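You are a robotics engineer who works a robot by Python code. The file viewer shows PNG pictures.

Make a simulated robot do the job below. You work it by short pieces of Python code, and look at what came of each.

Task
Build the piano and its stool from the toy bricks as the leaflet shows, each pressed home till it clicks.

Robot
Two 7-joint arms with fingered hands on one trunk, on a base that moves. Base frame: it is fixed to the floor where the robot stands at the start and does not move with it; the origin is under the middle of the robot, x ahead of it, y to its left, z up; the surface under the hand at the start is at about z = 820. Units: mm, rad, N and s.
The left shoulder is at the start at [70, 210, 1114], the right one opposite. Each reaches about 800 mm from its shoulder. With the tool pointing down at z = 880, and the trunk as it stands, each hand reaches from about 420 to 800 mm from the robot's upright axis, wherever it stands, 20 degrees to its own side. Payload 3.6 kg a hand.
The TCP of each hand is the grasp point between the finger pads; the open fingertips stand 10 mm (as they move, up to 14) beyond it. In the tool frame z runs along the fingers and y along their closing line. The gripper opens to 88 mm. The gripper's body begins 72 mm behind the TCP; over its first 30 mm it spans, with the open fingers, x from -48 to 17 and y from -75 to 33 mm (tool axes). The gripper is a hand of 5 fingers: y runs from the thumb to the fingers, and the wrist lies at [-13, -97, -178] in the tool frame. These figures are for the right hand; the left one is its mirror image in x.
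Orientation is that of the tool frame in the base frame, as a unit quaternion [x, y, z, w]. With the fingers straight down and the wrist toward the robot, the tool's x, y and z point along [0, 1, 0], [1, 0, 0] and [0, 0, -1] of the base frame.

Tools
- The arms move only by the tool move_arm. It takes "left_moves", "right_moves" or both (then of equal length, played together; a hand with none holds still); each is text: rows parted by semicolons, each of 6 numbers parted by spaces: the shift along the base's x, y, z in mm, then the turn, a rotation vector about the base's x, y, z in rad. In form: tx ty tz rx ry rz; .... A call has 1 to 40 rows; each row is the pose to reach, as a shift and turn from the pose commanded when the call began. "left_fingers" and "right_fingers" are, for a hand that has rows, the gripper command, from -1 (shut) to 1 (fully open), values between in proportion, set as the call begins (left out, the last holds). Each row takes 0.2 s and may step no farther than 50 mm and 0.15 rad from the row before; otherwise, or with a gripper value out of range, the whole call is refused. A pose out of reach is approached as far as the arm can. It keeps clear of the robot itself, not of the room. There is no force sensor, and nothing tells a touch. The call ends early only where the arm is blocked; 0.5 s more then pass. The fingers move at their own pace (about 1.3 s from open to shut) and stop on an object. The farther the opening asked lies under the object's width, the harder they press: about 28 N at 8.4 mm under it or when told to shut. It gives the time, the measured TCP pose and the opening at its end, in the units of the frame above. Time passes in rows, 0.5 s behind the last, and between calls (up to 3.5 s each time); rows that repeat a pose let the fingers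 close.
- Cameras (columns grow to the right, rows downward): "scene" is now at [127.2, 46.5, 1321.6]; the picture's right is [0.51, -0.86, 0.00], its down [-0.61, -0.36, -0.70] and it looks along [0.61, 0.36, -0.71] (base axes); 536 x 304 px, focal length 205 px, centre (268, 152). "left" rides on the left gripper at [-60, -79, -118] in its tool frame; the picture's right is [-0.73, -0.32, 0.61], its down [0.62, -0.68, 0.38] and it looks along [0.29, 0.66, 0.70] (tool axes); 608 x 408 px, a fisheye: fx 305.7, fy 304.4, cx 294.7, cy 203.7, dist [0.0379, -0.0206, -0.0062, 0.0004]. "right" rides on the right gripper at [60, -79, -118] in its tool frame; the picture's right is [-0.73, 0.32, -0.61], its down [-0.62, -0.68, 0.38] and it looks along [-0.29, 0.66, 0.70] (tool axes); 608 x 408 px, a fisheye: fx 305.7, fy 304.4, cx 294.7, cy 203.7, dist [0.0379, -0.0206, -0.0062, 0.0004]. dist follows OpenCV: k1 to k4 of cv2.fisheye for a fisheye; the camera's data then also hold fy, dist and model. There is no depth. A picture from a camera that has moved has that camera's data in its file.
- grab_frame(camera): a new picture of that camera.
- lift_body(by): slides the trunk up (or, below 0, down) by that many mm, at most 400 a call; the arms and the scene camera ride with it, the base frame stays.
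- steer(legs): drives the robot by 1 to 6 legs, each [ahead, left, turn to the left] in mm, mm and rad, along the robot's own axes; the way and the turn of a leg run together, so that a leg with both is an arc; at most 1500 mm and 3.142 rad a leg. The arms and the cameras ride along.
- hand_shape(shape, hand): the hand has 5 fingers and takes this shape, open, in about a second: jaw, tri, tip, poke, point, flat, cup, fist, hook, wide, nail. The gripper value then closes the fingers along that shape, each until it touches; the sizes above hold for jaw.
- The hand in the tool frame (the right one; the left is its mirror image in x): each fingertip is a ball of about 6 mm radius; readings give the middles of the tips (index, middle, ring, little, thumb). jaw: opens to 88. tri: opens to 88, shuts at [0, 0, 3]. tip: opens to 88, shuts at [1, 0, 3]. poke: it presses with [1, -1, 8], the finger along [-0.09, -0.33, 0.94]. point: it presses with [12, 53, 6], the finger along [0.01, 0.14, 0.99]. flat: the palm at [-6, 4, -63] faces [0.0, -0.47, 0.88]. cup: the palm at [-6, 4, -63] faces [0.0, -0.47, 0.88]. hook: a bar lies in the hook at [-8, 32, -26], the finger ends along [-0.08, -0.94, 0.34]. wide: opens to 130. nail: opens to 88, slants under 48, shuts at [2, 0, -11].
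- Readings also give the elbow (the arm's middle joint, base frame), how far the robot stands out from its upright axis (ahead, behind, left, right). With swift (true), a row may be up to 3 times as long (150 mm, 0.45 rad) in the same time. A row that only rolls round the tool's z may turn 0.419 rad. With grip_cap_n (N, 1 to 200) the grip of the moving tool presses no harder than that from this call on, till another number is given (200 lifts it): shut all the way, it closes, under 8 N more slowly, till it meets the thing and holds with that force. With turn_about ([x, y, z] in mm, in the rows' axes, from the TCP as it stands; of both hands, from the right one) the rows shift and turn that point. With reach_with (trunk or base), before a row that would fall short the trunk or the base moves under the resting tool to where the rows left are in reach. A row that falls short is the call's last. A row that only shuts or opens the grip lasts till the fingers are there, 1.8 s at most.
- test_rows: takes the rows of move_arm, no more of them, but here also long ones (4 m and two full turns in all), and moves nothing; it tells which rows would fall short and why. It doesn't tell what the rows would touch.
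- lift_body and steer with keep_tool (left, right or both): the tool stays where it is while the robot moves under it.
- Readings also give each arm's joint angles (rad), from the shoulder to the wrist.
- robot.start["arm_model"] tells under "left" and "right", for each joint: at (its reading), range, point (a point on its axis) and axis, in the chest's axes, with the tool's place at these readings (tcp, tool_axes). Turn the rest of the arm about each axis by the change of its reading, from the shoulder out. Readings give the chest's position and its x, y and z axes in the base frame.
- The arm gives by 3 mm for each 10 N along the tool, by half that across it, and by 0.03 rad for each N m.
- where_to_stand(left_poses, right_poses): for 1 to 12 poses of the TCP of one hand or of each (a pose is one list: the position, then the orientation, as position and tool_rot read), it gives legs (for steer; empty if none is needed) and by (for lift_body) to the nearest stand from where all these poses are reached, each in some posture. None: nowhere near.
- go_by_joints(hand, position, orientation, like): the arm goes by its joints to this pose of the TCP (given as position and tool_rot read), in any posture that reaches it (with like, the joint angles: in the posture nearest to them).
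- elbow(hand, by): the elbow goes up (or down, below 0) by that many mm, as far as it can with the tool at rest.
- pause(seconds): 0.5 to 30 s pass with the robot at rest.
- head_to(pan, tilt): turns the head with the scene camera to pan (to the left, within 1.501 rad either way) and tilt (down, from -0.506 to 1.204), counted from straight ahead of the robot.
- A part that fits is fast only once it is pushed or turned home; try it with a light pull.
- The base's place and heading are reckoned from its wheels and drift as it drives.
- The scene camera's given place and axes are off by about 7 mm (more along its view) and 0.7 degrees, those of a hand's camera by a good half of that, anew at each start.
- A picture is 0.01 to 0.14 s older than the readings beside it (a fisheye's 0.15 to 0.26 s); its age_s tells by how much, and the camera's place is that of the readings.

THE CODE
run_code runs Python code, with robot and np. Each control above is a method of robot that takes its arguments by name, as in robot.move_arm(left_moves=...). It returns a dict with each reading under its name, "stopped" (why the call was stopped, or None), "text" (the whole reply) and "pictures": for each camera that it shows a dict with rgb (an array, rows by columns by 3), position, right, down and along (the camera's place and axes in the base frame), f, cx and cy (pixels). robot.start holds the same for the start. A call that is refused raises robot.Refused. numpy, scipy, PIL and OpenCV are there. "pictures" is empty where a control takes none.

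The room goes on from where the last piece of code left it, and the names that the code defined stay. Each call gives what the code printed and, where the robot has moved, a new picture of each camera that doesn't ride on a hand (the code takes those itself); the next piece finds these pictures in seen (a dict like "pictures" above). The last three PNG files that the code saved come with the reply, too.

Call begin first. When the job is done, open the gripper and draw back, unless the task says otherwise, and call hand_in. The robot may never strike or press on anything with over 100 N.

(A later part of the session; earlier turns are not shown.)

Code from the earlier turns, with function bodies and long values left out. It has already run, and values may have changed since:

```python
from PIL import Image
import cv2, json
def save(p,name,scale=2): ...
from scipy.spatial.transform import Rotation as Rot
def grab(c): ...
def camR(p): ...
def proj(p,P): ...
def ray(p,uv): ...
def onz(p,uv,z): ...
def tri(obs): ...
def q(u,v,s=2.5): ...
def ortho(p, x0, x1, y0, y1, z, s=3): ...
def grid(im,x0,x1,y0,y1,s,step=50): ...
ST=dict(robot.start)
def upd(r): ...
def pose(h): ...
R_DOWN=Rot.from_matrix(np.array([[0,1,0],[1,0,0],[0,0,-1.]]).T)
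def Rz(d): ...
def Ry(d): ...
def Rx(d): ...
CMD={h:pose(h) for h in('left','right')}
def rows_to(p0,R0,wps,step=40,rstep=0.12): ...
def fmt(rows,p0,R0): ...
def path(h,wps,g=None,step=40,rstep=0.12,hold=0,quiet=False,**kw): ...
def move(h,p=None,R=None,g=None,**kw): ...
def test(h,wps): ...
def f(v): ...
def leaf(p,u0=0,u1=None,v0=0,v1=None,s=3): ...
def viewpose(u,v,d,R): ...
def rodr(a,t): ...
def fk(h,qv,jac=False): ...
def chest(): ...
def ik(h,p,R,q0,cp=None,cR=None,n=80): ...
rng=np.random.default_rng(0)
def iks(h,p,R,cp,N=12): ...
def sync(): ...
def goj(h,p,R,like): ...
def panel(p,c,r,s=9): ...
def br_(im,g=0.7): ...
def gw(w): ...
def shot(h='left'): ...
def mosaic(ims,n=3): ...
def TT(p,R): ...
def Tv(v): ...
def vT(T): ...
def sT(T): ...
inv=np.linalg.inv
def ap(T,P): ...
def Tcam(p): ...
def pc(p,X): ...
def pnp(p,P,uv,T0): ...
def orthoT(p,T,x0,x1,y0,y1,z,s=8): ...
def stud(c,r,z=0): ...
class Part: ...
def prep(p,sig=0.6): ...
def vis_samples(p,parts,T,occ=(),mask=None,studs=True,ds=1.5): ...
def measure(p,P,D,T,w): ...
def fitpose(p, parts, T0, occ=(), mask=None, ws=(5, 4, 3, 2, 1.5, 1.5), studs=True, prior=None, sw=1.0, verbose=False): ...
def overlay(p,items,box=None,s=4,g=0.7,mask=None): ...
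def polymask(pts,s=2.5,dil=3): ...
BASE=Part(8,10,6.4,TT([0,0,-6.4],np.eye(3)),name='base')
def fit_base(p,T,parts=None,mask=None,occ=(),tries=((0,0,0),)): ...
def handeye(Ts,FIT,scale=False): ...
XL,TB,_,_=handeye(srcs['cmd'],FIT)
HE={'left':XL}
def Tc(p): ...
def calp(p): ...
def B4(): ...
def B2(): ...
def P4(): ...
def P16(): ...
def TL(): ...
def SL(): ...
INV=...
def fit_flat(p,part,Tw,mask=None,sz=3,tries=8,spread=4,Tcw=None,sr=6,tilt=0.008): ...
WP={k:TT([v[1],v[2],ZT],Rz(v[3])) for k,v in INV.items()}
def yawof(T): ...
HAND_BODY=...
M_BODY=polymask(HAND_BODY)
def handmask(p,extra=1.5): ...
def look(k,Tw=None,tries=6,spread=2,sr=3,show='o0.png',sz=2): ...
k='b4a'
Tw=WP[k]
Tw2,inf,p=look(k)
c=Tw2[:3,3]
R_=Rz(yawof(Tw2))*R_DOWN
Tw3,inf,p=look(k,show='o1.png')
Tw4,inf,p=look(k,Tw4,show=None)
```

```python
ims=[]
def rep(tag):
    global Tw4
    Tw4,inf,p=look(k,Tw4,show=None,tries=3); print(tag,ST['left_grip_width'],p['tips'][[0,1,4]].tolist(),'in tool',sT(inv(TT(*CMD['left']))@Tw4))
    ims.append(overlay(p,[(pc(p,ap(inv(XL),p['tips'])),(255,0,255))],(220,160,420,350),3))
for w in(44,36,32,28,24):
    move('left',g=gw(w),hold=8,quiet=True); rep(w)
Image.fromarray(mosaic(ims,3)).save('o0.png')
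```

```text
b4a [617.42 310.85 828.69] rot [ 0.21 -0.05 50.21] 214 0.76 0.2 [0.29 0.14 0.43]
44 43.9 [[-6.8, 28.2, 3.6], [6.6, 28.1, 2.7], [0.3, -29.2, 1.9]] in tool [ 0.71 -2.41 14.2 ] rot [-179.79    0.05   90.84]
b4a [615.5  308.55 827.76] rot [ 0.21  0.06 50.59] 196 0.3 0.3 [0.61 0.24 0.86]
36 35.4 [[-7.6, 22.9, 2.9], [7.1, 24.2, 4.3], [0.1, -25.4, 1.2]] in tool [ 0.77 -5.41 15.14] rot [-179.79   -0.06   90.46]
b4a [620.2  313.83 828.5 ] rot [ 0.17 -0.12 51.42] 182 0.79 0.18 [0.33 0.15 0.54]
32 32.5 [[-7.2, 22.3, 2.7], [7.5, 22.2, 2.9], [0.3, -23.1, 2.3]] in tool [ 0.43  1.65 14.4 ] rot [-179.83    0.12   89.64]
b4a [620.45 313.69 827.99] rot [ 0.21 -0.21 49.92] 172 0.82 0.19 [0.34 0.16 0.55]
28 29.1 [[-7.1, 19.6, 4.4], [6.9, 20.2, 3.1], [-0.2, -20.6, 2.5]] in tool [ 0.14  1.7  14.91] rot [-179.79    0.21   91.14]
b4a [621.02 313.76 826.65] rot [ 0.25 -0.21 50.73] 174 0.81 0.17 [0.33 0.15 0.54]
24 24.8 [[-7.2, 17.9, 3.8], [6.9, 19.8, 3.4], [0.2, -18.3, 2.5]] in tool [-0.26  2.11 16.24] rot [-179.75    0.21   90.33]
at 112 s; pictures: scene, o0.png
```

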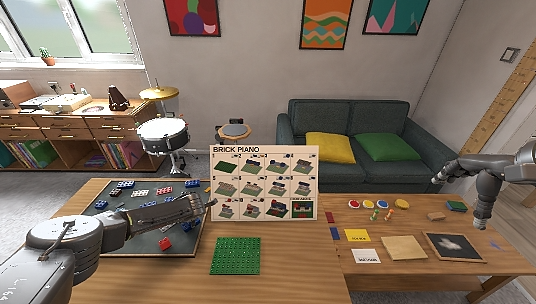

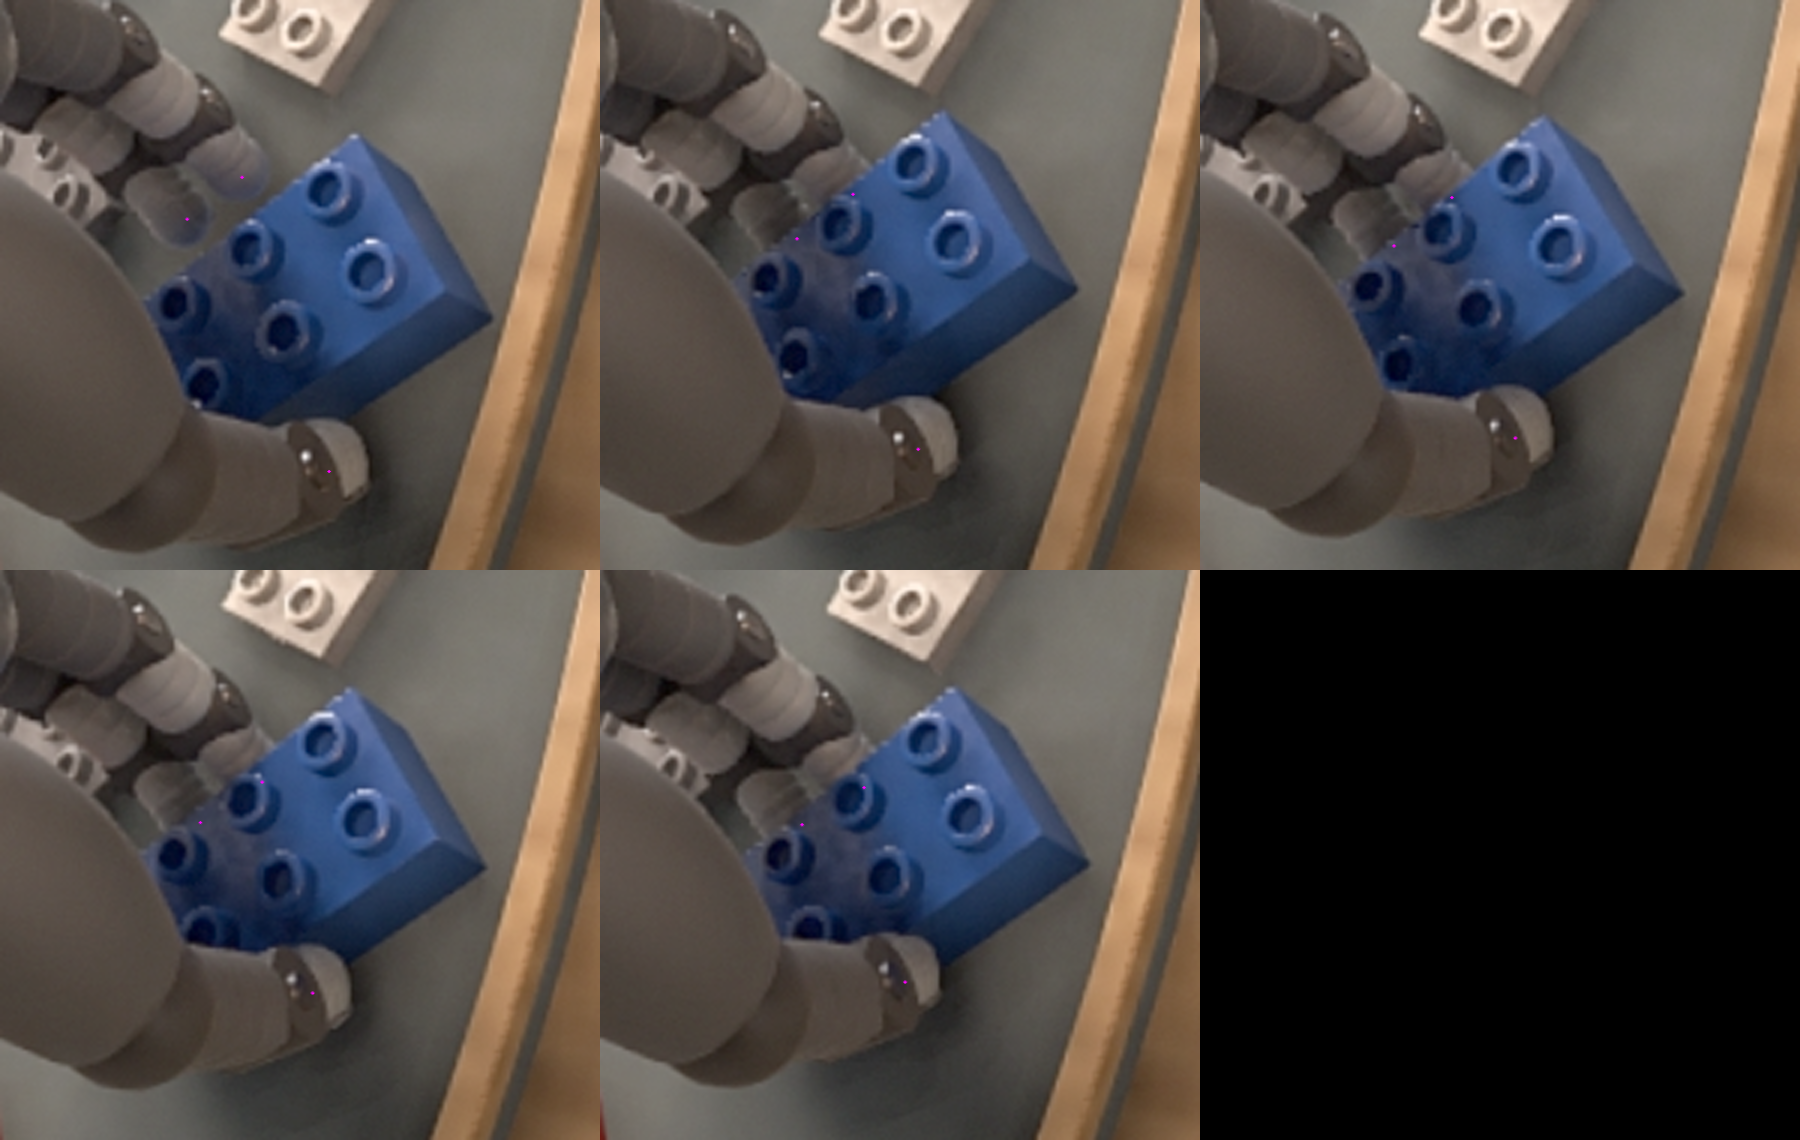

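```python
def held(k,Tt,tries=4,show='o0.png',p=None,tilt=0.1):
    p=shot() if p is None else p; m=handmask(p,0.5); best=None
    T0=inv(HE['left'])@Tt
    for i in range(tries):
        d=np.r_[rng.normal(0,1.5,3),rng.normal(0,.03,3)]*(i>0)
        pr=(T0,[8,8,8,tilt,tilt,.2])
        try:
            T,inf=fitpose(p,[INV[k][0]],T0@Tv(d),mask=m,studs=False,ws=(8,6,4,3),prior=(T0,[3,3,3,tilt/3,tilt/3,.1]))
            T,inf=fitpose(p,[INV[k][0]],T,mask=m,ws=(3,2,1.5,1.5),prior=pr)
        except Exception as e: continue
        if best is None or inf['inl']>best[1]['inl']: best=(T,inf)
    T,inf=best; Tt=HE['left']@T
    print('held',sT(Tt@TT([0,0,0],R_DOWN).T if False else Tt),inf['n'],round(inf['inl'],2),round(inf['rms'],2),inf['sd'],ST['left_grip_width'])
    if show: Image.fromarray(overlay(p,[(pc(p,ap(T,inf['P'])),(255,0,255))],(220,160,440,370),4)).save(show)
    return Tt,inf,p
Tt=inv(TT(*CMD['left']))@Tw4
move('left',CMD['left'][0]+[0,0,15],step=5,hold=2)
Tt,inf,p=held(k,Tt); print(p['tips'])
```

```text
left at [620.3 311.8 858.5] err [ 0.81 -0.48  0.61] roterr(deg) [ 0.    0.   -0.06] w 24.9
held [-0.27  1.74 13.59] rot [-179.35    2.32   92.32] 178 0.36 0.29 [0.41 0.22 0.84 0.55 0.92 0.44] 24.9
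[[ -7.2  17.9   3.8]
 [  7.4  19.    3.2]
 [ 21.3  -6.1 -47. ]
 [ 31.9  -7.1 -53.5]
 [  0.2 -18.3   2.5]]
at 113 s; pictures: scene, o0.png
```

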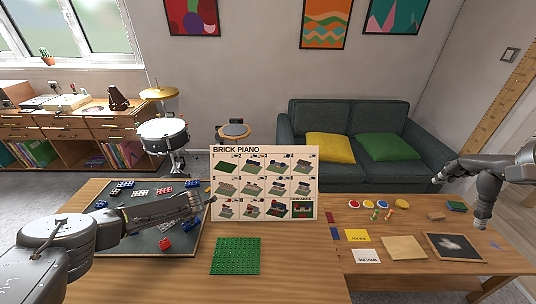

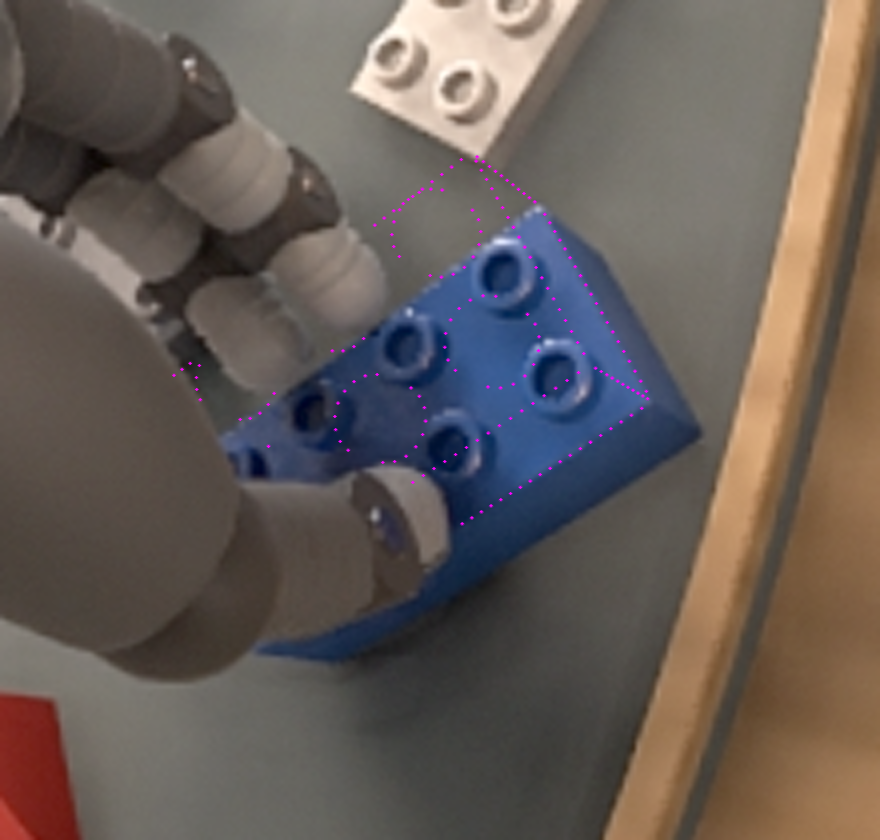

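```python
move('left',g=gw(50),hold=4,quiet=True)
Tw4,inf,p=look(k,Tw4,show=None)
c=Tw4[:3,3].copy(); R_=CMD['left'][1]; ty=R_.apply([0,1,0])
c0=np.array([c[0],c[1],827+16])
path('left',[((c[0],c[1],858),R_),(c0,R_,5)],hold=2)
ims=[]
rep('start')
for d in(12,16):
    move('left',c0+ty*d,step=2,hold=2,quiet=True); Tw4=TT(Tw4[:3,3]+ty*3.5,Tw4[:3,:3]); rep('thumb %d'%d)
for d in(-6,-10):
    move('left',c0+ty*d,step=2,hold=2,quiet=True); Tw4=TT(Tw4[:3,3]-ty*3.5,Tw4[:3,:3]); rep('fingers %d'%d)
Image.fromarray(mosaic(ims,3)).save('o0.png')
```

```text
b4a [619.94 311.53 828.52] rot [ 0.21 -0.15 49.11] 258 0.76 0.22 [0.25 0.15 0.43]
left at [620.1 311.2 843.2] err [ 0.16 -0.33  0.2 ] roterr(deg) [ 0.    0.   -0.06] w 48.3
b4a [619.99 312.   828.61] rot [ 0.23 -0.22 49.13] 227 0.81 0.2 [0.25 0.14 0.38]
start 48.3 [[-7.8, 30.5, 2.8], [6.8, 31.1, 2.8], [0.5, -30.6, 1.4]] in tool [ 0.26  0.4  14.39] rot [-179.77    0.22   91.93]
b4a [622.69 315.17 829.29] rot [ 0.14 -0.22 49.26] 220 0.74 0.21 [0.25 0.14 0.39]
thumb 12 48.1 [[-7.8, 30.5, 2.8], [6.8, 31.1, 2.8], [0.5, -30.6, 1.4]] in tool [ 0.15 -7.44 13.71] rot [-179.86    0.22   91.79]
b4a [625.71 317.89 829.19] rot [ 0.13 -0.18 49.08] 222 0.76 0.21 [0.25 0.14 0.4 ]
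thumb 16 48.1 [[-7.8, 30.5, 2.8], [6.8, 31.1, 2.8], [0.5, -30.6, 1.4]] in tool [-0.48 -7.43 13.81] rot [-179.87    0.18   91.97]
b4a [622.98 315.07 829.16] rot [ 0.12 -0.25 50.63] 214 0.8 0.17 [0.31 0.14 0.44]
fingers -6 48.1 [[-7.8, 30.5, 2.8], [6.8, 31.1, 2.8], [0.5, -30.6, 1.4]] in tool [-0.13 10.67 13.84] rot [-179.88    0.25   90.42]
b4a [620.54 311.91 828.77] rot [ 0.13 -0.23 51.14] 214 0.8 0.19 [0.32 0.14 0.46]
fingers -10 48.1 [[-7.8, 30.5, 2.8], [6.8, 31.1, 2.8], [0.5, -30.6, 1.4]] in tool [-0.22 10.67 14.23] rot [-179.87    0.23   89.91]
at 123 s; pictures: scene, o0.png
```

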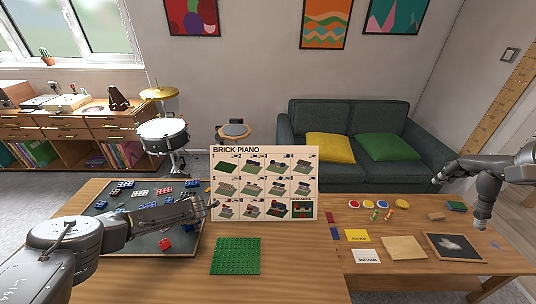

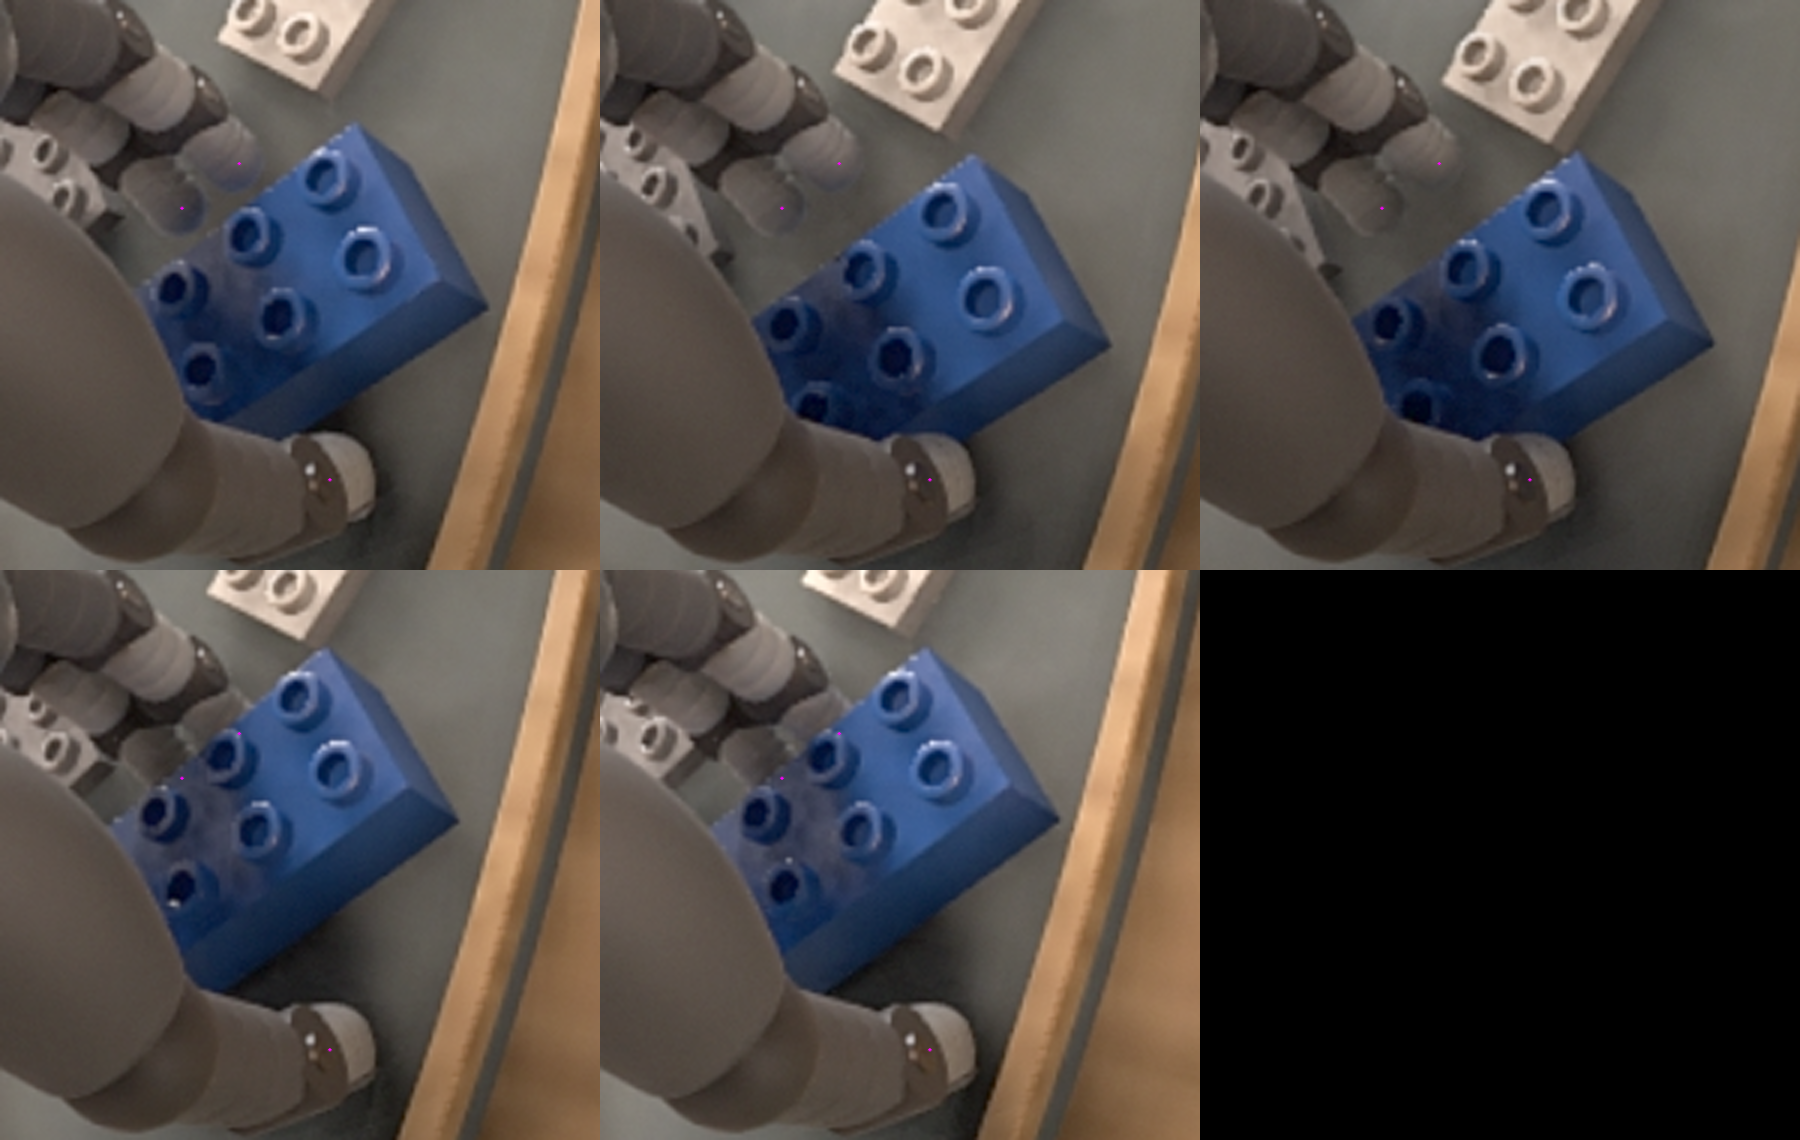

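```python
c=Tw4[:3,3].copy(); c0=np.array([c[0],c[1],843])-ty*1.6
move('left',c0,step=3,hold=1,quiet=True)
ims=[]
move('left',g=gw(38),hold=3,quiet=True); rep('38')
move('left',g=-1,hold=1,quiet=True,grip_cap_n=6); rep('shut6'); print(ST['clock'])
move('left',hold=3,quiet=True); rep('shut6 later'); print(ST['clock'])
Tt=inv(TT(*CMD['left']))@Tw4
for d in(3,8):
    move('left',c0+[0,0,d],step=2,hold=2,quiet=True); Tt,inf,p=held(k,Tt,show=None); print(p['tips'][[0,1,4]].tolist())
    ims.append(overlay(p,[(pc(p,ap(inv(XL),p['tips'])),(255,0,255))],(220,160,420,350),3))
Image.fromarray(mosaic(ims,3)).save('o0.png')
```

```text
b4a [621.75 312.89 828.65] rot [ 0.14 -0.28 50.95] 198 0.78 0.19 [0.32 0.14 0.49]
38 36.1 [[-7.3, 24.4, 2.3], [6.7, 24.5, 5.0], [0.2, -25.0, 2.9]] in tool [-0.32  3.12 14.35] rot [-179.86    0.28   90.1 ]
b4a [619.35 308.78 826.27] rot [ 0.25 -0.24 51.66] 182 0.78 0.2 [0.32 0.14 0.56]
shut6 20.6 [[-8.0, 13.2, 3.8], [7.8, 15.7, 4.0], [1.7, -23.6, 3.2]] in tool [-1.04 -1.59 16.73] rot [-179.75    0.24   89.39]
126.6
b4a [619.32 308.48 828.  ] rot [ 0.21  0.32 49.47] 170 0.71 0.27 [0.4  0.16 0.61]
shut6 later 19.2 [[-7.6, 12.4, 3.4], [6.6, 13.5, 3.5], [1.4, -20.8, 2.6]] in tool [-1.2  -1.84 15.  ] rot [-179.79   -0.32   91.59]
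128.0
held [-1.46 -2.17 17.56] rot [-179.8    -1.85   90.55] 187 0.8 0.2 [0.33 0.15 0.51 0.37 0.44 0.27] 17.7
[[-6.3, 13.5, 3.0], [6.6, 13.5, 3.5], [1.4, -20.8, 2.6]]
held [-1.53 -2.75 17.94] rot [179.77  -2.79  89.73] 185 0.79 0.2 [0.33 0.15 0.51 0.36 0.45 0.27] 17.1
[[-7.3, 13.2, 3.2], [6.6, 13.5, 3.5], [0.0, -20.5, 2.3]]
at 131 s; pictures: scene, o0.png
```

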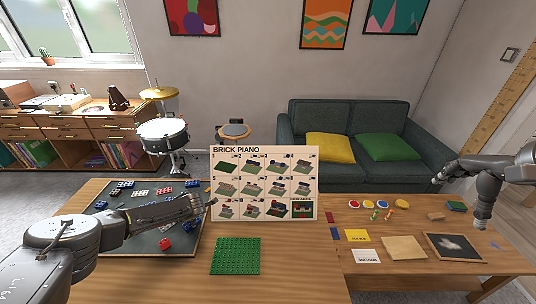

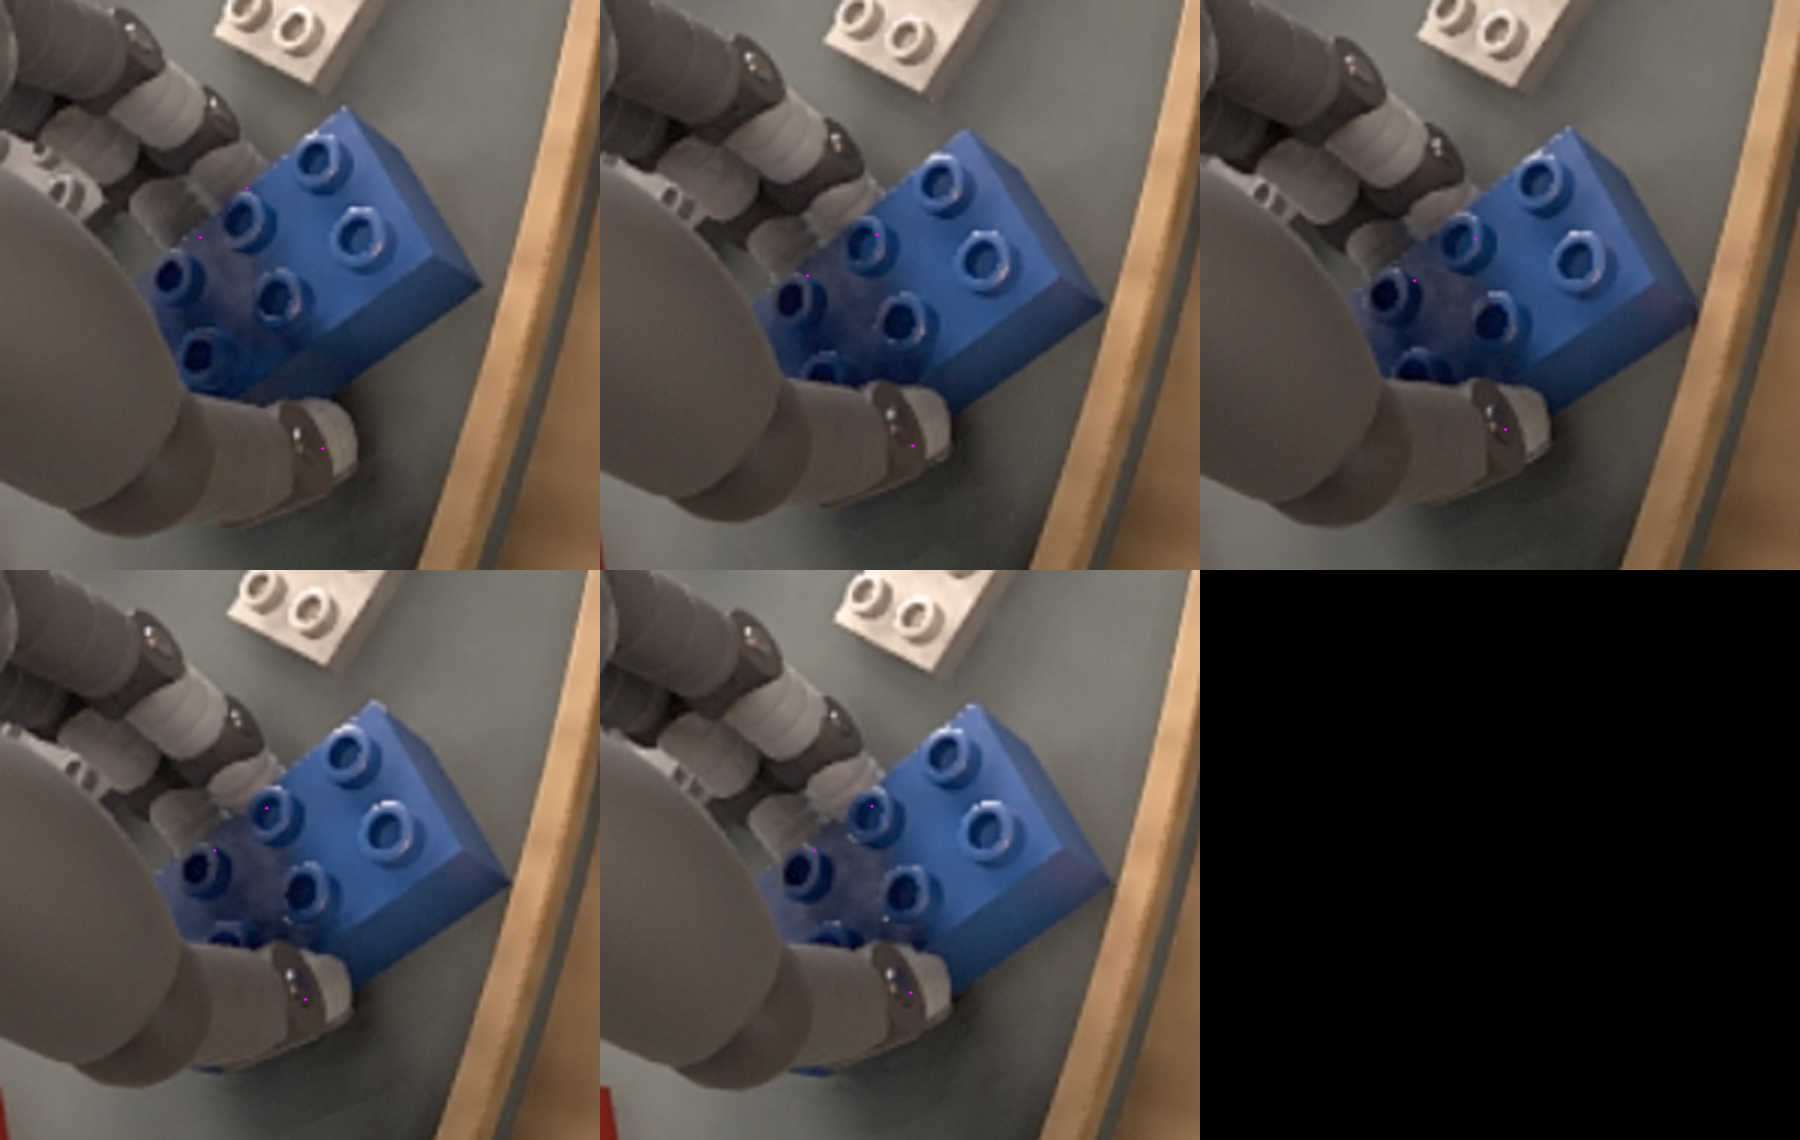

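```python
move('left',c0+[0,0,50],step=10,hold=2,quiet=True); Tt,inf,p=held(k,Tt,show=None)
def slot(c0_,c1_,r0_,r1_,z,yaw=0): return TT([((r0_+r1_)/2-3.5)*16,(4.5-(c0_+c1_)/2)*16,z],Rz(yaw))
def tool_for(Tpart_w,Tt):
    T=Tpart_w@inv(Tt); return T[:3,3],Rot.from_matrix(T[:3,:3])
S=slot(1,4,5,6,0)
P_,R_=tool_for(TB@TT([0,0,20],np.eye(3))@S,Tt); print(P_,R_.as_quat())
path('left',[(P_+[0,0,35],R_,25),(P_,R_,10)],hold=3)
Tt,inf,p=held(k,Tt); print(p['tips'])
save(p,'left.png',2)
```

```text
held [-1.47 -2.53 18.49] rot [179.6   -2.81  89.72] 187 0.74 0.23 [0.33 0.16 0.57 0.42 0.47 0.25] 17.1
[550.74 151.62 865.79] [0.69 0.72 0.02 0.01]
left at [549.8 150.8 866. ] err [-0.94 -0.82  0.21] roterr(deg) [-0.33  0.25 -0.09] w 17.2
held [-1.48 -2.69 18.68] rot [179.57  -3.73  89.84] 187 0.84 0.25 [0.35 0.16 0.48 0.38 0.42 0.26] 17.2
[[ -7.3  13.2   3.2]
 [  6.6  13.5   3.5]
 [ 20.5  -3.  -55.5]
 [ 31.1  -4.6 -59.2]
 [  0.  -20.5   2.3]]
at 136 s; pictures: scene, o0.png, left.png
```

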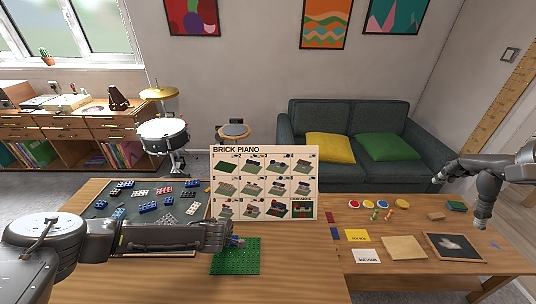

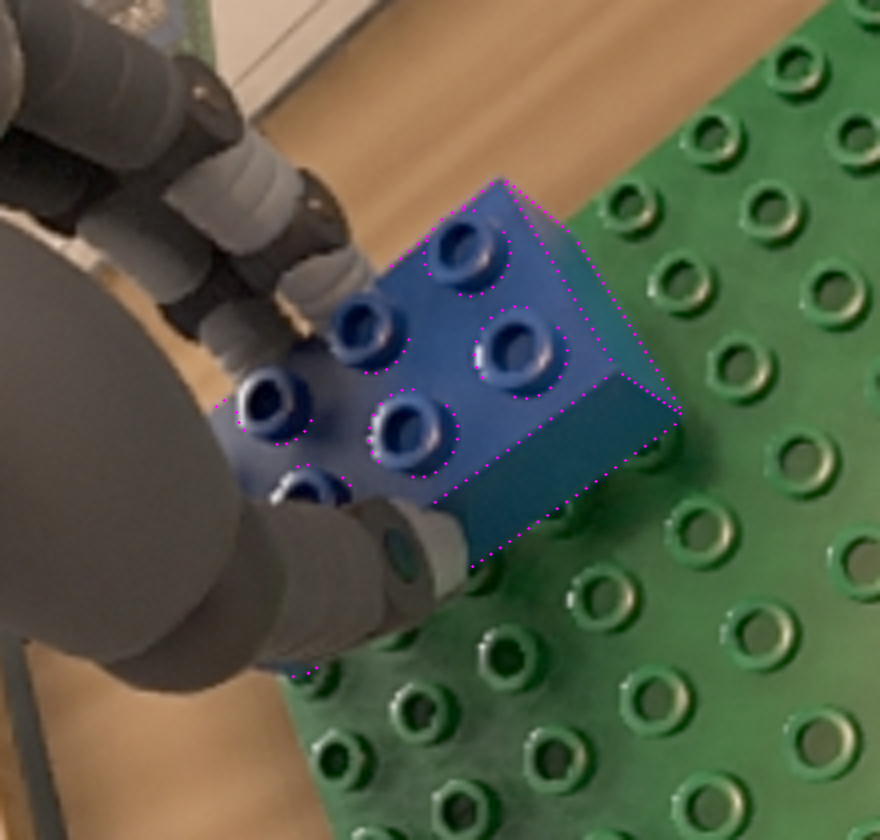

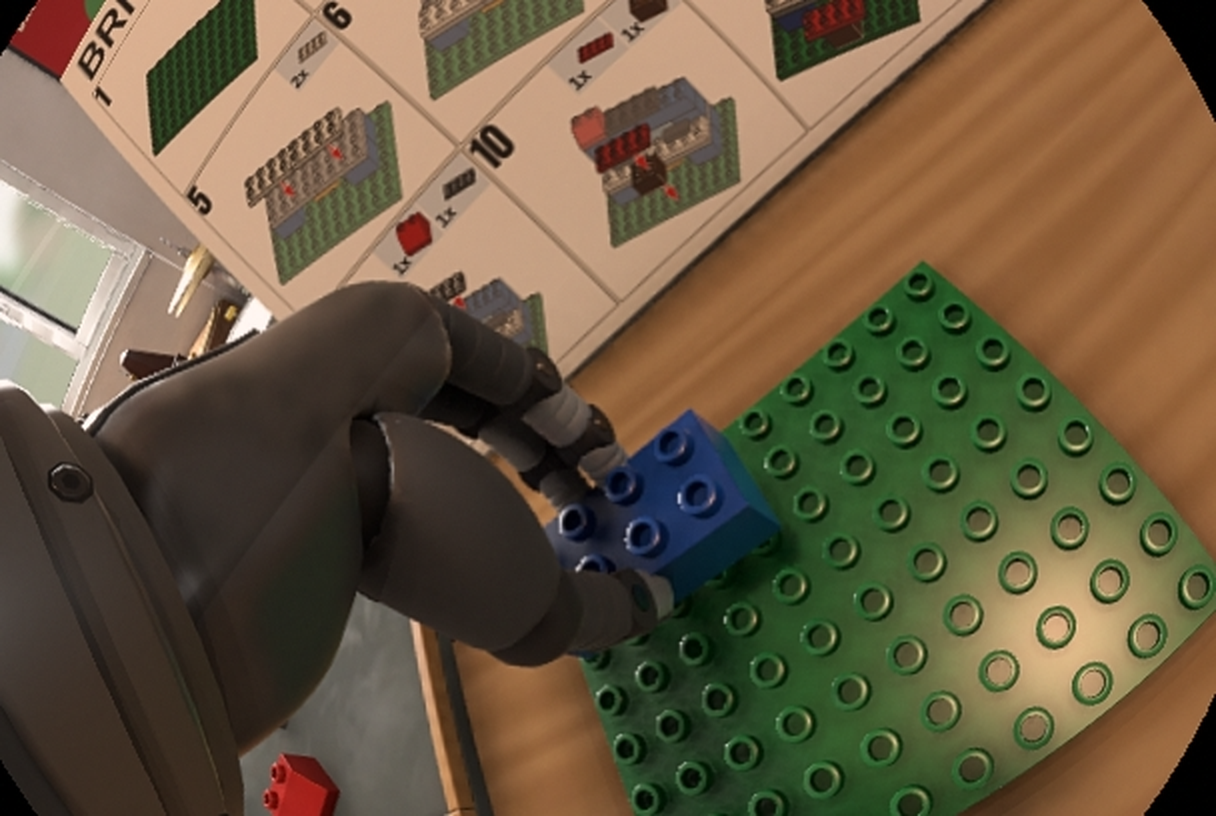

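```python
BUILT=[BASE]
def eul(T): return Rot.from_matrix(T[:3,:3]).as_euler('xyz',degrees=True)
def locate(p,occ=(),mask=None,wide=False):
    global TB
    m=handmask(p,2.5) if mask is None else mask
    T0=inv(Tc(p))@TB; best=None
    for i in range(6 if wide else 3):
        d=np.r_[rng.normal(0,3 if wide else 1.2,2),0,0,0,0]*(i>0)
        T=T0@Tv(d)
        if wide: T,inf=fitpose(p,BUILT,T,mask=m,occ=occ,studs=False,ws=(14,10,7,5,3),prior=(T0,[5,5,2,.005,.005,.02]))
        T,inf=fitpose(p,BUILT,T,mask=m,occ=occ,ws=(4,3,2,1.5,1.5),prior=(T0,[4,4,3,.01,.01,.02]))
        if best is None or inf['inl']>best[1]['inl']: best=(T,inf)
        if inf['inl']>0.7: break
    T,inf=best
    if inf['inl']>0.55: TB=Tc(p)@T
    else: print('BASE FIT POOR',inf['inl'])
    return T,inf
def rel(k,S,show='o0.png',tries=3,wide=False,tilt=0.1):
    global Tt
    p=shot(); 
    import io,contextlib
    with contextlib.redirect_stdout(io.StringIO()): Tt,inf,p=held(k,Tt,tries=tries,show=None,p=p,tilt=tilt)
    Tp=inv(HE['left'])@Tt
    Tb,infb=locate(p,occ=[INV[k][0].at(Tp)],wide=wide)
    E=inv(S)@inv(Tb)@Tp
    print('rel',E[:3,3],'rot',eul(E),'| in hand',Tt[:3,3],eul(inv(TT([0,0,0],R_DOWN.inv()))@Tt),'| inl %.2f %.2f w %.1f'%(inf['inl'],infb['inl'],ST['left_grip_width']),'TB',TB[:3,3])
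    if show: Image.fromarray(overlay(p,[(pc(p,ap(Tb,infb['P'])),(255,255,0)),(pc(p,ap(Tp,inf['P'])),(255,0,255))],(220,150,470,380),4)).save(show)
    return E,p
def servo(S,d,step=3,hold=2,rot=True):
    P_,R_=tool_for(TB@S@TT(d,np.eye(3)),Tt)
    if not rot:
        R_=CMD['left'][1]; P_=ap(TB@S,d)-R_.apply(Tt[:3,3])
    move('left',P_,R_,step=step,hold=hold,quiet=True)
E,p=rel(k,S,show=None)
servo(S,[0,0,8]); E,p=rel(k,S,show=None)
servo(S,[0,0,6.5]); E,p=rel(k,S)
```

```text
rel [-0.82 -1.4  19.42] rot [-0.03  0.97 -0.28] | in hand [-1.48 -2.73 18.61] [-0.39  3.78  0.15] | inl 0.82 0.84 w 17.2 TB [519.61 118.02 827.48]
rel [0.84 1.52 7.95] rot [-0.22 -0.15  0.56] | in hand [-1.69 -2.82 18.57] [-0.66  3.76  0.57] | inl 0.82 0.80 w 17.2 TB [518.66 116.3  827.68]
rel [0.94 0.05 6.21] rot [ 0.28 -0.18  1.07] | in hand [-1.89 -2.64 18.56] [-0.33  3.7   1.49] | inl 0.83 0.80 w 17.2 TB [517.81 116.1  828.05]
at 138 s; pictures: scene, o0.png
```

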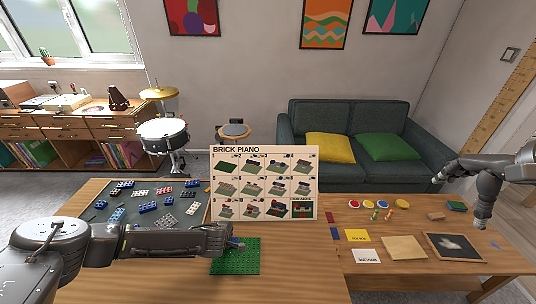

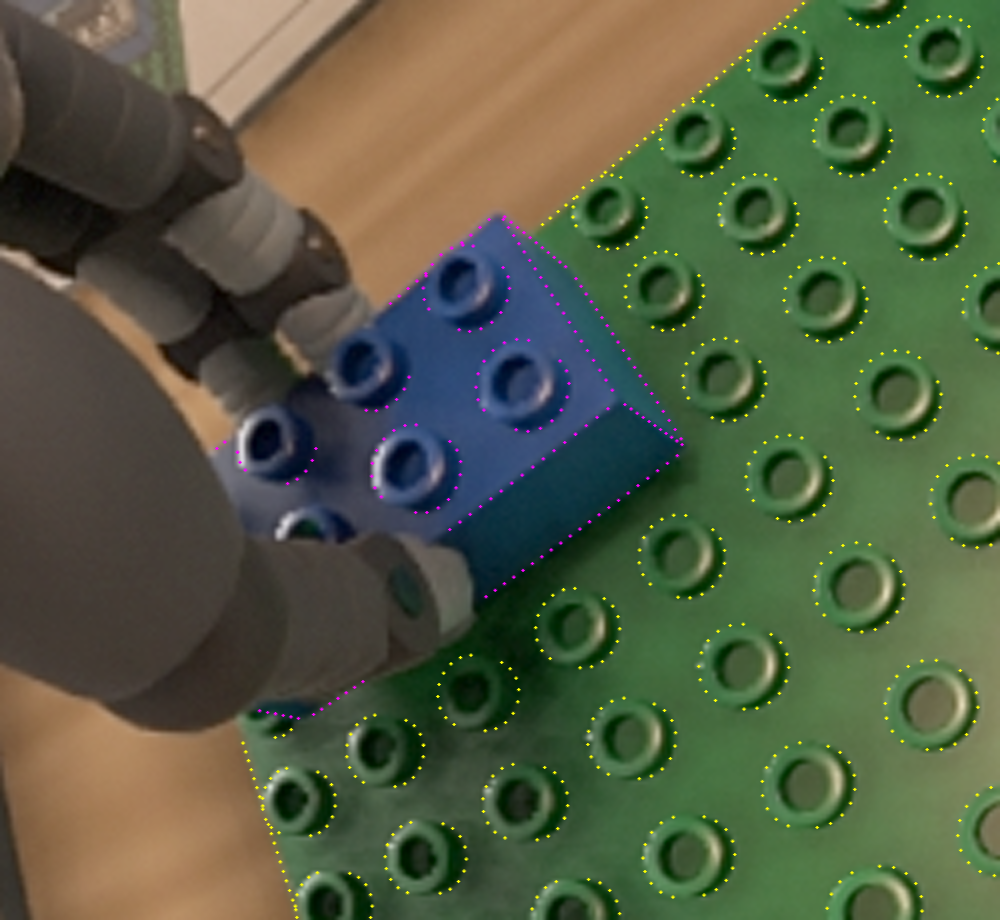

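```python
for i in range(2):
    upd(robot.pause(seconds=1)); E,p=rel(k,S,show=None)
for i in range(4):
    servo(S,[0,0,6.5],hold=3,rot=(i<1)); E,p=rel(k,S,show=None)
```

```text
rel [0.94 0.15 5.75] rot [ 0.71 -0.88  0.25] | in hand [-1.62 -2.62 18.74] [-0.27  3.05  0.78] | inl 0.87 0.78 w 16.4 TB [517.89 116.18 828.57]
rel [1.02 0.21 5.67] rot [ 0.69 -0.96  0.22] | in hand [-1.61 -2.54 18.83] [-0.32  2.97  0.74] | inl 0.84 0.79 w 16.4 TB [517.9  116.14 828.56]
rel [-0.76 -0.08  7.3 ] rot [-0.26  0.2  -0.26] | in hand [-1.64 -2.66 18.73] [-0.3   3.11  0.73] | inl 0.83 0.81 w 16.4 TB [518.67 116.12 827.67]
rel [0.15 0.37 6.49] rot [-0.31  0.25 -0.25] | in hand [-1.62 -2.66 18.74] [-0.33  3.1   0.75] | inl 0.83 0.81 w 16.4 TB [518.56 115.76 827.64]
rel [ 0.13 -0.66  6.15] rot [-0.28  0.16 -0.28] | in hand [-1.62 -2.6  18.76] [-0.33  3.    0.72] | inl 0.85 0.80 w 16.4 TB [518.45 116.41 827.97]
rel [ 0.29 -0.27  6.11] rot [ 0.94  0.63 -1.67] | in hand [-1.08 -2.48 19.01] [ 0.82  3.51 -0.67] | inl 0.85 0.80 w 15.6 TB [518.26 117.21 828.14]
at 144 s; pictures: scene
```

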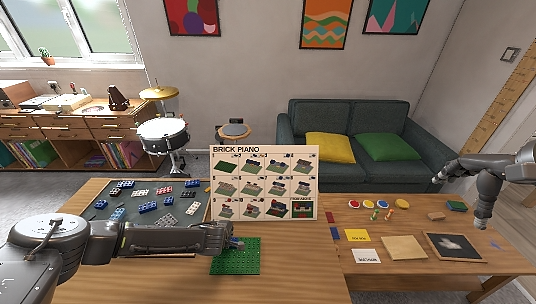

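```python
E,p=rel(k,S,show=None)
servo(S,[0,0,5.5],hold=2); E,p=rel(k,S,show=None)
for i in range(4):
    move('left',CMD['left'][0]+[0,0,-2],step=1,hold=1,quiet=True); E,p=rel(k,S,show='o0.png' if i==3 else None)
```

```text
rel [ 0.28 -0.28  6.13] rot [ 0.94  0.61 -1.67] | in hand [-1.08 -2.48 18.98] [ 0.82  3.49 -0.66] | inl 0.85 0.80 w 15.6 TB [518.26 117.21 828.15]
rel [-0.68  0.55  5.67] rot [ 0.18  0.25 -0.26] | in hand [-1.08 -2.51 18.96] [ 0.94  3.6  -0.71] | inl 0.86 0.80 w 15.6 TB [519.08 116.59 827.96]
rel [-0.44  0.02  4.48] rot [-0.03  0.18  1.17] | in hand [-1.43 -2.29 19.19] [0.98 3.58 0.47] | inl 0.83 0.80 w 15.9 TB [518.91 116.91 826.87]
rel [-0.77  0.4   3.07] rot [-0.17  0.07  1.25] | in hand [-1.59 -2.47 18.67] [0.8  3.49 0.54] | inl 0.82 0.79 w 15.9 TB [519.05 116.38 826.84]
rel [-0.74  0.44  2.88] rot [-0.25 -0.19  1.28] | in hand [-1.65 -2.39 18.43] [0.72 3.33 0.57] | inl 0.82 0.78 w 16.0 TB [519.1  116.29 825.32]
rel [-0.65  0.46  2.79] rot [-0.26 -0.33  1.3 ] | in hand [-1.39 -2.33 17.8 ] [0.74 3.24 0.54] | inl 0.84 0.78 w 16.4 TB [518.98 116.56 824.05]
at 147 s; pictures: scene, o0.png
```

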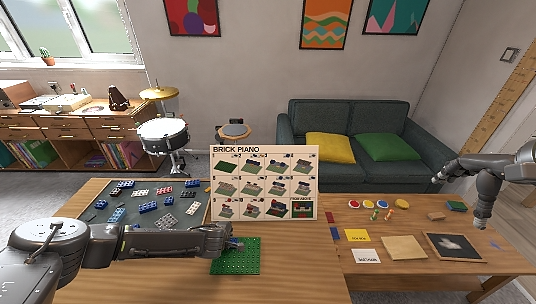

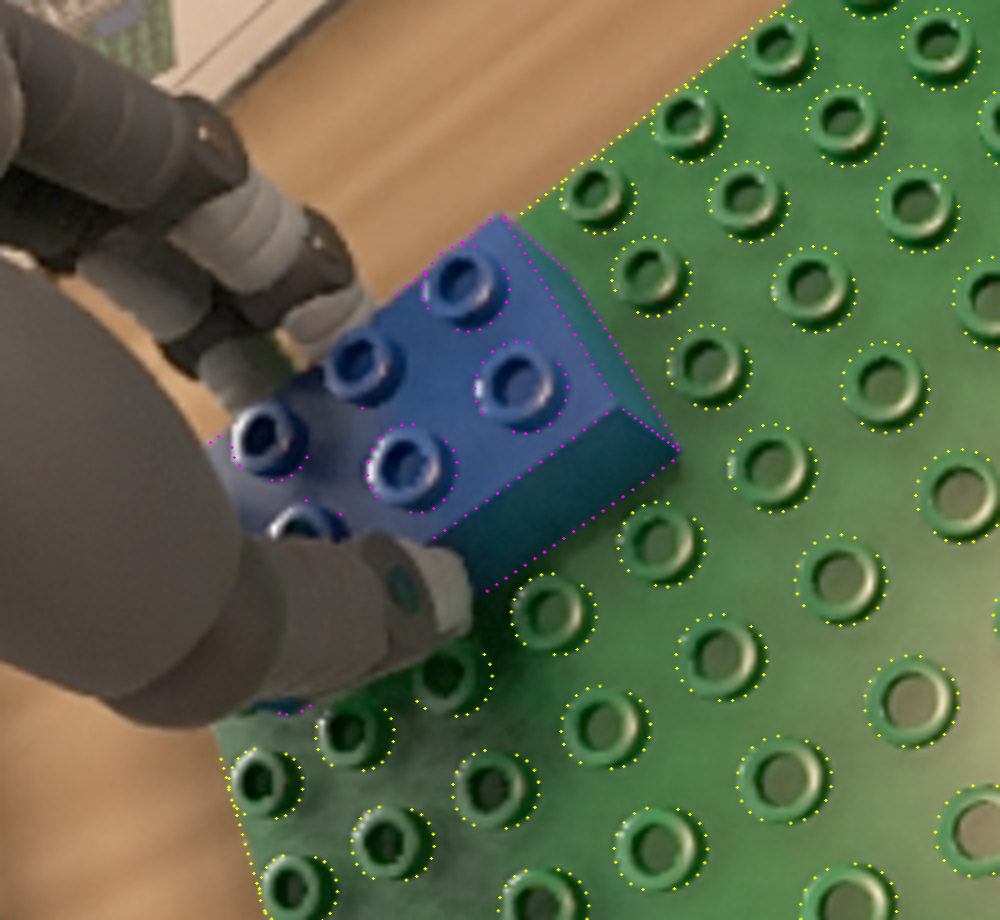

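```python
move('left',CMD['left'][0]+[0,0,6],step=1.5,hold=1,quiet=True); E,p=rel(k,S,show=None)
for i in range(3):
    servo(S,[0,0,4.3],hold=2); E,p=rel(k,S,show=None)
    if np.hypot(*E[:2,3])<0.35 and abs(eul(E)[2])<0.5: break
for i in range(3):
    move('left',CMD['left'][0]+[0,0,-2],step=1,hold=1,quiet=True); E,p=rel(k,S,show='o0.png' if i==2 else None)
```

```text
rel [-0.56  0.08  4.47] rot [ 0.08 -0.65  1.22] | in hand [-1.53 -2.05 18.67] [1.05 2.76 0.5 ] | inl 0.85 0.80 w 15.9 TB [519.24 116.79 827.44]
rel [-0.1   0.62  3.77] rot [-0.1  -0.68  0.38] | in hand [-1.54 -1.88 18.74] [0.8  2.25 0.52] | inl 0.83 0.79 w 16.4 TB [519.33 116.34 828.09]
rel [-0.34 -0.19  4.2 ] rot [-0.13  0.08 -0.25] | in hand [-1.57 -1.95 18.68] [0.77 2.33 0.52] | inl 0.82 0.80 w 16.4 TB [519.74 116.38 828.19]
rel [0.58 0.39 4.84] rot [-0.06  0.06 -0.24] | in hand [-1.54 -1.94 18.7 ] [0.83 2.31 0.55] | inl 0.83 0.80 w 16.4 TB [519.35 115.86 827.52]
rel [ 0.58 -0.04  3.25] rot [-0.09  0.12 -0.24] | in hand [-1.54 -1.94 18.7 ] [0.82 2.34 0.54] | inl 0.81 0.79 w 16.4 TB [519.33 116.3  827.07]
rel [ 0.37 -0.3   2.83] rot [-0.32  0.05 -0.8 ] | in hand [-1.81 -2.07 18.34] [ 0.56  2.36 -0.03] | inl 0.81 0.80 w 16.2 TB [519.38 116.29 825.9 ]
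rel [ 0.39 -0.3   2.72] rot [-0.35 -0.03 -0.85] | in hand [-1.85 -2.11 17.89] [ 0.57  2.31 -0.08] | inl 0.82 0.80 w 16.3 TB [519.3  116.27 824.46]
at 153 s; pictures: scene, o0.png
```

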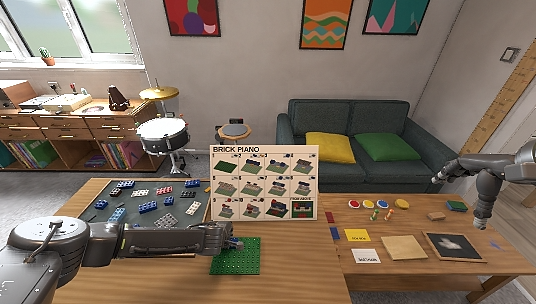

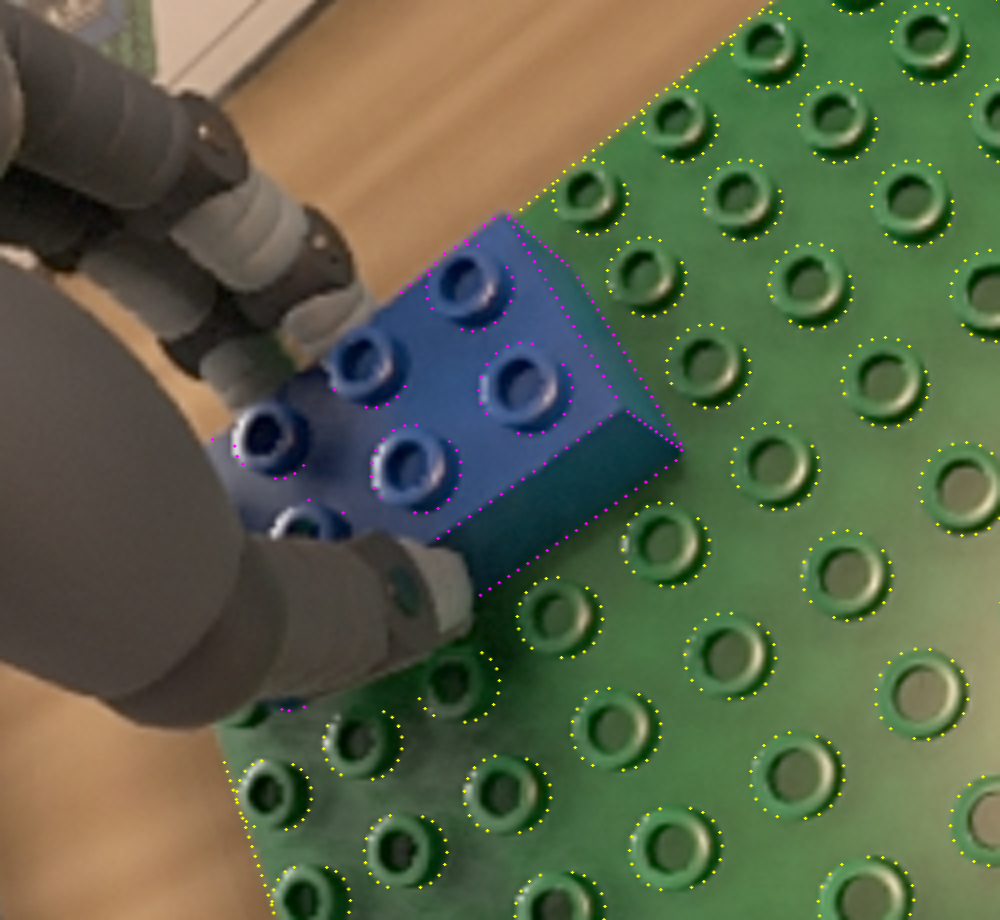

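```python
for i in range(5):
    move('left',CMD['left'][0]+[0,0,-2],step=1,hold=1,quiet=True); E,p=rel(k,S,show='o0.png'); print('   cmd z',CMD['left'][0][2],'meas',pose('left')[0][2],p['tips'][[0,1,4]].tolist())
    if E[2,3]<1: break
```

```text
rel [ 0.39 -0.25  2.69] rot [-0.29 -0.08 -0.8 ] | in hand [-1.64 -2.27 17.14] [ 0.61  2.25 -0.06] | inl 0.83 0.80 w 16.7 TB [519.09 116.43 823.23]
   cmd z 843.1099480443725 meas 846.5 [[-9.0, 13.1, 2.8], [6.9, 14.2, 3.9], [-1.1, -20.0, 2.9]]
rel [ 0.53 -0.24  2.54] rot [-0.43 -0.3  -0.82] | in hand [-1.47 -2.23 16.12] [ 0.49  2.06 -0.08] | inl 0.84 0.80 w 16.5 TB [518.95 116.59 822.41]
   cmd z 841.1099480443725 meas 846.4 [[-9.0, 13.1, 2.8], [6.9, 14.2, 3.9], [-1.1, -20.0, 2.9]]
rel [-7.23 -1.63 10.63] rot [0.53 5.45 0.88] | in hand [-3.21 -9.72  5.17] [1.54 7.75 1.77] | inl 0.53 0.78 w 17.2 TB [518.81 116.48 822.95]
   cmd z 839.1099480443725 meas 842.8 [[-9.0, 13.1, 2.8], [7.4, 13.2, 4.4], [-1.9, -20.0, 2.8]]
rel [-7.81 -1.7  11.45] rot [0.42 5.84 0.4 ] | in hand [ -3.19 -10.28   2.78] [1.41 8.17 1.27] | inl 0.47 0.80 w 17.2 TB [518.71 116.61 822.53]
   cmd z 837.1099480443725 meas 843.2 [[-9.0, 13.1, 2.8], [7.4, 13.2, 4.4], [-2.2, -20.8, 3.2]]
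rel [-7.02 -1.59 10.99] rot [ 0.8   5.38 -0.01] | in hand [-2.9  -9.58  1.79] [1.81 7.67 0.84] | inl 0.50 0.79 w 17.3 TB [518.58 116.81 821.95]
   cmd z 835.1099480443725 meas 840.4 [[-9.0, 13.1, 2.8], [7.4, 13.2, 4.4], [-0.9, -20.9, 3.2]]
at 156 s; pictures: scene, o0.png
```

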